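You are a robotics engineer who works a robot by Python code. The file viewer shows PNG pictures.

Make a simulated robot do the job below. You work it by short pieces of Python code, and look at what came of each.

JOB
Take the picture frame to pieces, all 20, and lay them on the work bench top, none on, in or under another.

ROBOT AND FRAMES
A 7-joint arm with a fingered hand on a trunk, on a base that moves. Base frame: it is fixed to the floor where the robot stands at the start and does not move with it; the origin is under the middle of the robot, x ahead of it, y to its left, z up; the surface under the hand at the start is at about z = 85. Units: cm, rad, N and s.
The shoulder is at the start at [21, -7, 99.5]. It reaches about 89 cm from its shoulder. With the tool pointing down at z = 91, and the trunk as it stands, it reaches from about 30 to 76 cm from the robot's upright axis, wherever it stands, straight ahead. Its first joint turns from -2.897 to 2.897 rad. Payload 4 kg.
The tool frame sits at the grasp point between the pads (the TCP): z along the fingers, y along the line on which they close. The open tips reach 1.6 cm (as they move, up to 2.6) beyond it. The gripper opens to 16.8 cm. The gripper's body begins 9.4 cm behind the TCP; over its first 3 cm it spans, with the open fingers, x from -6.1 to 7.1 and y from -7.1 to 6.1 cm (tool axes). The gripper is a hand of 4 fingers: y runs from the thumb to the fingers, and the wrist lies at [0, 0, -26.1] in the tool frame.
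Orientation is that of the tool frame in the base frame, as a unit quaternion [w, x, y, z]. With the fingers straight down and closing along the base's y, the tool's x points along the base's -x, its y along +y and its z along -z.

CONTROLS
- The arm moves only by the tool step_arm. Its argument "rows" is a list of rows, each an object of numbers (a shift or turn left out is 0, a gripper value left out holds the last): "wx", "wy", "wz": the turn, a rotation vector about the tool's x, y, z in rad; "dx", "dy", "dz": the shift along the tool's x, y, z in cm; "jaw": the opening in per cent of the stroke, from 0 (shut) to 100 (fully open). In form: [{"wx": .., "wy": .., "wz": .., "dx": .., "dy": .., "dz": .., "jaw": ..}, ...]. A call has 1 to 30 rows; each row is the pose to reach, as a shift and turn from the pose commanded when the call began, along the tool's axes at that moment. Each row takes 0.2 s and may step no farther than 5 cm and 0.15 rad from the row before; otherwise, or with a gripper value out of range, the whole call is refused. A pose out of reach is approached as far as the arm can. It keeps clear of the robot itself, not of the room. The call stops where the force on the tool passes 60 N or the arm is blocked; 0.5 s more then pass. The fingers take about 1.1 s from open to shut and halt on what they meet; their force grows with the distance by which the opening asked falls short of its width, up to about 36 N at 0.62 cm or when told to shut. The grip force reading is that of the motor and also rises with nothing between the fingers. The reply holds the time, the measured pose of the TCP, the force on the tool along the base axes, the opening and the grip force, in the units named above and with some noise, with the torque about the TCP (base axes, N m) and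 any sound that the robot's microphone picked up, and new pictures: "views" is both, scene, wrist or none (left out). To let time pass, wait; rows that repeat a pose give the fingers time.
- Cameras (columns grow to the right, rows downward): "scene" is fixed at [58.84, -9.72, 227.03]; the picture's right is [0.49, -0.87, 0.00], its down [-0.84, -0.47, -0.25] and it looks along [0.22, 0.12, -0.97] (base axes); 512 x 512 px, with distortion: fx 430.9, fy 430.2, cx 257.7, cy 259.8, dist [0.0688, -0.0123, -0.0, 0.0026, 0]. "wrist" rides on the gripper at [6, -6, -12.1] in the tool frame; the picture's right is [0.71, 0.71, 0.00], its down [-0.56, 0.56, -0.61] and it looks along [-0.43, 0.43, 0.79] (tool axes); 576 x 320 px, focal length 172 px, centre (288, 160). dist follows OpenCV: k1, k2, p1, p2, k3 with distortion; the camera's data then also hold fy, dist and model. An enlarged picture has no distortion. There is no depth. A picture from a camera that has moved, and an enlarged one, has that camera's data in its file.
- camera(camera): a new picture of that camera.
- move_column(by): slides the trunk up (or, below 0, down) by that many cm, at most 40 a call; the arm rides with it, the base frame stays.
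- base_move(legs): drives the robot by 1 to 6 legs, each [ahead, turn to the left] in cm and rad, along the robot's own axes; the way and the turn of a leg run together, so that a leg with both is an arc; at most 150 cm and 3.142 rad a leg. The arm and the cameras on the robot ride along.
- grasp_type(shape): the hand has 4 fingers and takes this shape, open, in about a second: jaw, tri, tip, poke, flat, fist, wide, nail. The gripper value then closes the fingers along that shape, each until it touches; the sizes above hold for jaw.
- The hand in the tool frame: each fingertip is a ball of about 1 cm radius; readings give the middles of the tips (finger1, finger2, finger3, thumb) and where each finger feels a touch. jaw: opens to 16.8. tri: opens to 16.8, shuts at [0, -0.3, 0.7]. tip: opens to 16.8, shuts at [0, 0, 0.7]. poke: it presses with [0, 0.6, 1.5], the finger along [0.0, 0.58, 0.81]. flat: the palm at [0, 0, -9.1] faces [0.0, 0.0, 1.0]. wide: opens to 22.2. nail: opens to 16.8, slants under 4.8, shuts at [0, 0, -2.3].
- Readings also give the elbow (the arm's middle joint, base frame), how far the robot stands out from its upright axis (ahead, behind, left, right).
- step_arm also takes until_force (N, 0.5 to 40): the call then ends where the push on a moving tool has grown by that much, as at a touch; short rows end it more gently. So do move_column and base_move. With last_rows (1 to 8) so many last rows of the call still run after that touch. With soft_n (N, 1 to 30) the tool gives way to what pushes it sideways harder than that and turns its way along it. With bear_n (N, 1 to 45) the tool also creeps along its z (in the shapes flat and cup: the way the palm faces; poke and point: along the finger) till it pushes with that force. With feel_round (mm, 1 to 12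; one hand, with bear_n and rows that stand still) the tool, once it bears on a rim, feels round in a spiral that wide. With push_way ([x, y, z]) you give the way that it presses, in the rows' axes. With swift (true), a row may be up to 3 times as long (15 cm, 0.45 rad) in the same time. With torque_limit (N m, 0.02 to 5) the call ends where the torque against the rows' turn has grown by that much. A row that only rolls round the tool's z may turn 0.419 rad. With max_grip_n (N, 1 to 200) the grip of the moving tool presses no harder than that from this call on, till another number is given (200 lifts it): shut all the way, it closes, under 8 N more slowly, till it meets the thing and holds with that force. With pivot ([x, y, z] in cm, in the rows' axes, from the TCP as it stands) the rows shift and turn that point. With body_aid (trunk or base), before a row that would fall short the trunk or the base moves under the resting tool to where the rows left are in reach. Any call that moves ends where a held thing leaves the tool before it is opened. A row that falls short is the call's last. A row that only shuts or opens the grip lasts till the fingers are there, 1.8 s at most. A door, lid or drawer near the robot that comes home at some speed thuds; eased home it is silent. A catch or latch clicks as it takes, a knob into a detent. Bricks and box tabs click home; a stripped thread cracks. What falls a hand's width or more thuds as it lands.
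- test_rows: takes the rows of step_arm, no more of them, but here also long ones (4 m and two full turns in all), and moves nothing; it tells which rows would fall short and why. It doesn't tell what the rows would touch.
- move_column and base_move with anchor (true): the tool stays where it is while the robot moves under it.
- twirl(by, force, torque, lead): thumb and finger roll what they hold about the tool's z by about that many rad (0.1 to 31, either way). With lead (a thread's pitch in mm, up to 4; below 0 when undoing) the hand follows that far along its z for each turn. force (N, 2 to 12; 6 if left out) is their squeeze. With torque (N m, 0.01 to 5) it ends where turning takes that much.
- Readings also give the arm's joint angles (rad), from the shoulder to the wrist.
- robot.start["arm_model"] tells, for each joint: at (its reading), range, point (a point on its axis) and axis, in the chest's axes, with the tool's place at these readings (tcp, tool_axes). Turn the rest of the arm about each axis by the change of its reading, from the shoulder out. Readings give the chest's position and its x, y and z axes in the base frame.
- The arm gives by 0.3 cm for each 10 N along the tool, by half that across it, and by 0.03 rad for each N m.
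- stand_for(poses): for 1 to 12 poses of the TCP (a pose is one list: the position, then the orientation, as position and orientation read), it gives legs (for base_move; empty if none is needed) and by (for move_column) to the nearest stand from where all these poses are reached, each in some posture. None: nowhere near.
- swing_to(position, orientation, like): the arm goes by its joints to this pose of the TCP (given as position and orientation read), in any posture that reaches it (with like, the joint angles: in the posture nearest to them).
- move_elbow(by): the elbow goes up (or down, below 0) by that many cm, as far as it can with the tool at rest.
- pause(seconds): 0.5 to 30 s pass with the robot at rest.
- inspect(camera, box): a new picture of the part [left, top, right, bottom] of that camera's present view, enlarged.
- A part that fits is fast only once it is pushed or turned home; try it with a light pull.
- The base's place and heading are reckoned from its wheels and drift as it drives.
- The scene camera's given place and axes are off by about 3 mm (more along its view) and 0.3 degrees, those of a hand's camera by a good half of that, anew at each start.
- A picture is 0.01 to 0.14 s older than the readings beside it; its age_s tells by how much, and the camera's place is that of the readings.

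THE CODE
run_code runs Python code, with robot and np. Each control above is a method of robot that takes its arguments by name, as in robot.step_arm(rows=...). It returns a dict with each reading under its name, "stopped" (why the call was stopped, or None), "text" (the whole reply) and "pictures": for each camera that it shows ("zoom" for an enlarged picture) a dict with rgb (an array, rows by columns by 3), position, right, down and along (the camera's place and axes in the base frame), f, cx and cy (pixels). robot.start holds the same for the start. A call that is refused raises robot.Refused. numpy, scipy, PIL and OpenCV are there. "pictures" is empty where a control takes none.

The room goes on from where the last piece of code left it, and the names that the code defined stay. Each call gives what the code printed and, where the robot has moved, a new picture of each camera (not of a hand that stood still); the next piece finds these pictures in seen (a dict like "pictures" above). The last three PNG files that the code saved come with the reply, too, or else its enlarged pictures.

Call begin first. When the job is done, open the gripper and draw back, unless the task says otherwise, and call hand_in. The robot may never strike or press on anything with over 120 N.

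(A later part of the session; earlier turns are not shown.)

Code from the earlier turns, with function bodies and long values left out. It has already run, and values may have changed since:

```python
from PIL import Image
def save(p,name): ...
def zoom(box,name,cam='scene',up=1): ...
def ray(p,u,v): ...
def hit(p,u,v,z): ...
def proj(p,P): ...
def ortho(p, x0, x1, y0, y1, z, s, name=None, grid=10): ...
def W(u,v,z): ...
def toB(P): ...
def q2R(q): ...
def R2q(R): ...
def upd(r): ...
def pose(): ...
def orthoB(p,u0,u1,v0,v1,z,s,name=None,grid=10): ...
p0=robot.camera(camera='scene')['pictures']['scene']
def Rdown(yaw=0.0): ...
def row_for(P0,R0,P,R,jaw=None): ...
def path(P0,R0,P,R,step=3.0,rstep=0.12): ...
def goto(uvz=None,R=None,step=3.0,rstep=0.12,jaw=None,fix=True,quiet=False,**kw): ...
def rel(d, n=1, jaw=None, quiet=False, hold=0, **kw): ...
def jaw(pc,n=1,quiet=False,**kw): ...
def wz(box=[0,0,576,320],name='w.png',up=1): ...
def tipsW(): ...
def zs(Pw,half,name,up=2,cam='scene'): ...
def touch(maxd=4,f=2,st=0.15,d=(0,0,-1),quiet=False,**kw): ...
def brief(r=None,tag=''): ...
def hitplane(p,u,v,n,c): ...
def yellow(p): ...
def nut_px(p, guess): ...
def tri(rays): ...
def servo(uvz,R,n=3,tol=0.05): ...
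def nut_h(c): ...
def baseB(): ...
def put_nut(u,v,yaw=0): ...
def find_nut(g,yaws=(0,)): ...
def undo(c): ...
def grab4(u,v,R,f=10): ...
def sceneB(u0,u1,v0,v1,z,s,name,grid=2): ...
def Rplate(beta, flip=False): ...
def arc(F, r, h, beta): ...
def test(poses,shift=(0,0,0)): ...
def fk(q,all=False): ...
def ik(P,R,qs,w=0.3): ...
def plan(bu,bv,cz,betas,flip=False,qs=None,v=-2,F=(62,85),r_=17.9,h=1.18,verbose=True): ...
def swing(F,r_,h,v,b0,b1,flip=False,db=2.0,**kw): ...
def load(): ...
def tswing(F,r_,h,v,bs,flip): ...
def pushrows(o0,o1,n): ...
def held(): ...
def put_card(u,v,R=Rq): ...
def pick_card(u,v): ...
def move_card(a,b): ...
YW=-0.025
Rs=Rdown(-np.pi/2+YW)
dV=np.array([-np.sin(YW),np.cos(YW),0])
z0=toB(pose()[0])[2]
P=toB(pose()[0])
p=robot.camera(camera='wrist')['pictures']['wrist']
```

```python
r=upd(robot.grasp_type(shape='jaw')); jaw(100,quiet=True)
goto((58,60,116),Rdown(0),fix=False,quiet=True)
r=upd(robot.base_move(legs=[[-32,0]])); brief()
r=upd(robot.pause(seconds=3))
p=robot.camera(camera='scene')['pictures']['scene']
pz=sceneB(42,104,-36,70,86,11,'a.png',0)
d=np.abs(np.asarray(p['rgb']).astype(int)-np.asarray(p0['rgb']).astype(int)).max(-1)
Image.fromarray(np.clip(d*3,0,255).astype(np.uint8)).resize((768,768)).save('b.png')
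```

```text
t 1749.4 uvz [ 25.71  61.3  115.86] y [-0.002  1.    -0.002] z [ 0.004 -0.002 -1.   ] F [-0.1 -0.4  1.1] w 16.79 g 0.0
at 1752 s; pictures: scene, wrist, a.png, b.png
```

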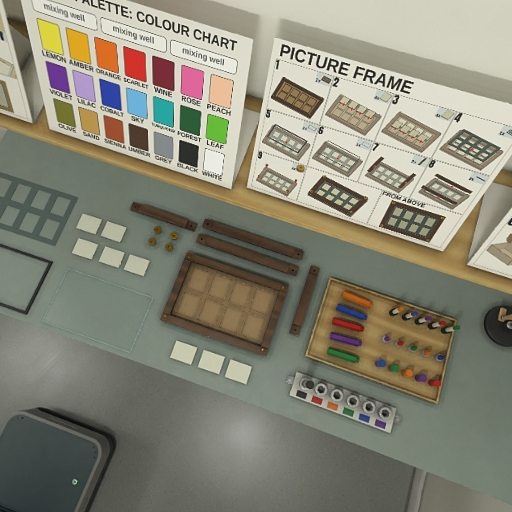

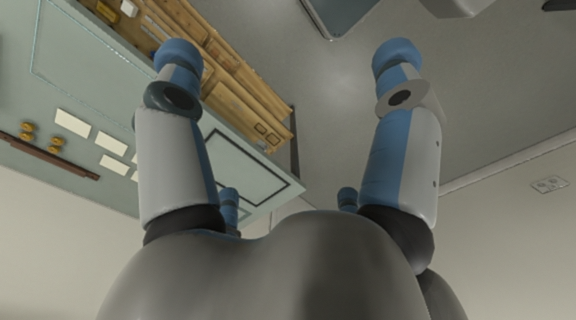

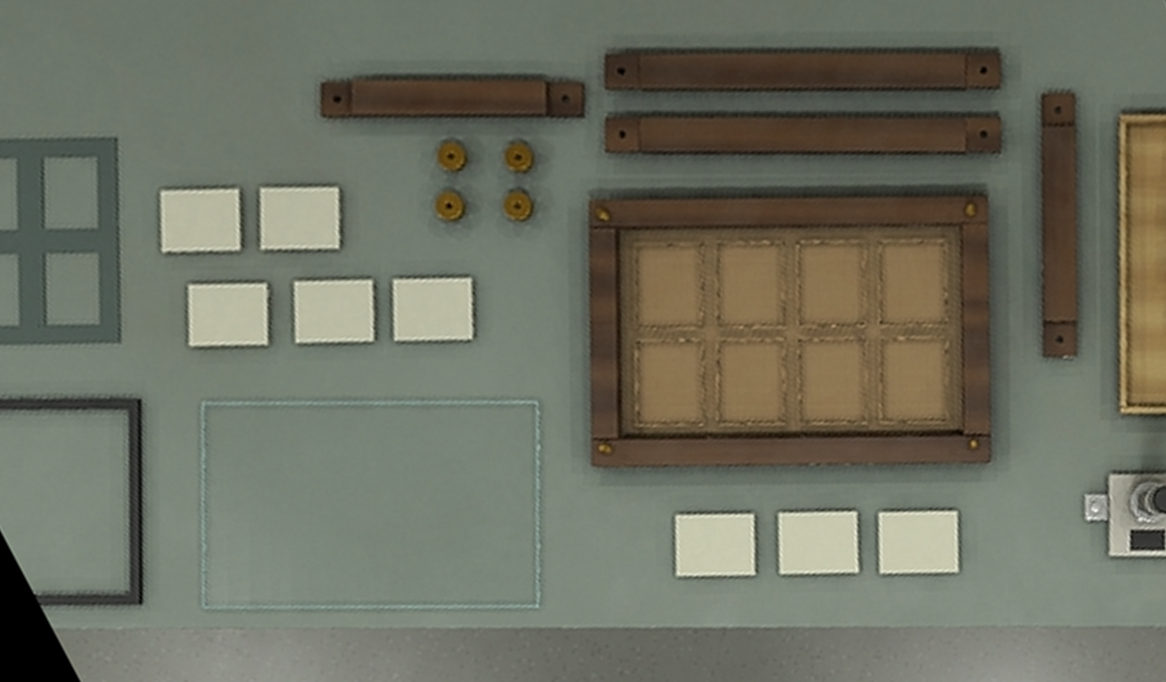

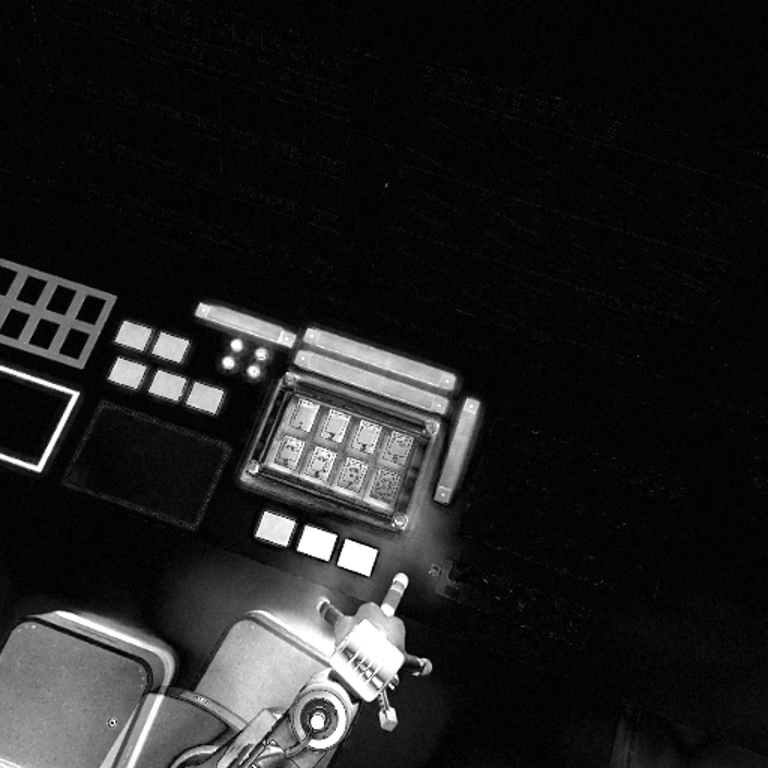

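Request:
hand_in()

```text
Handed in.
```

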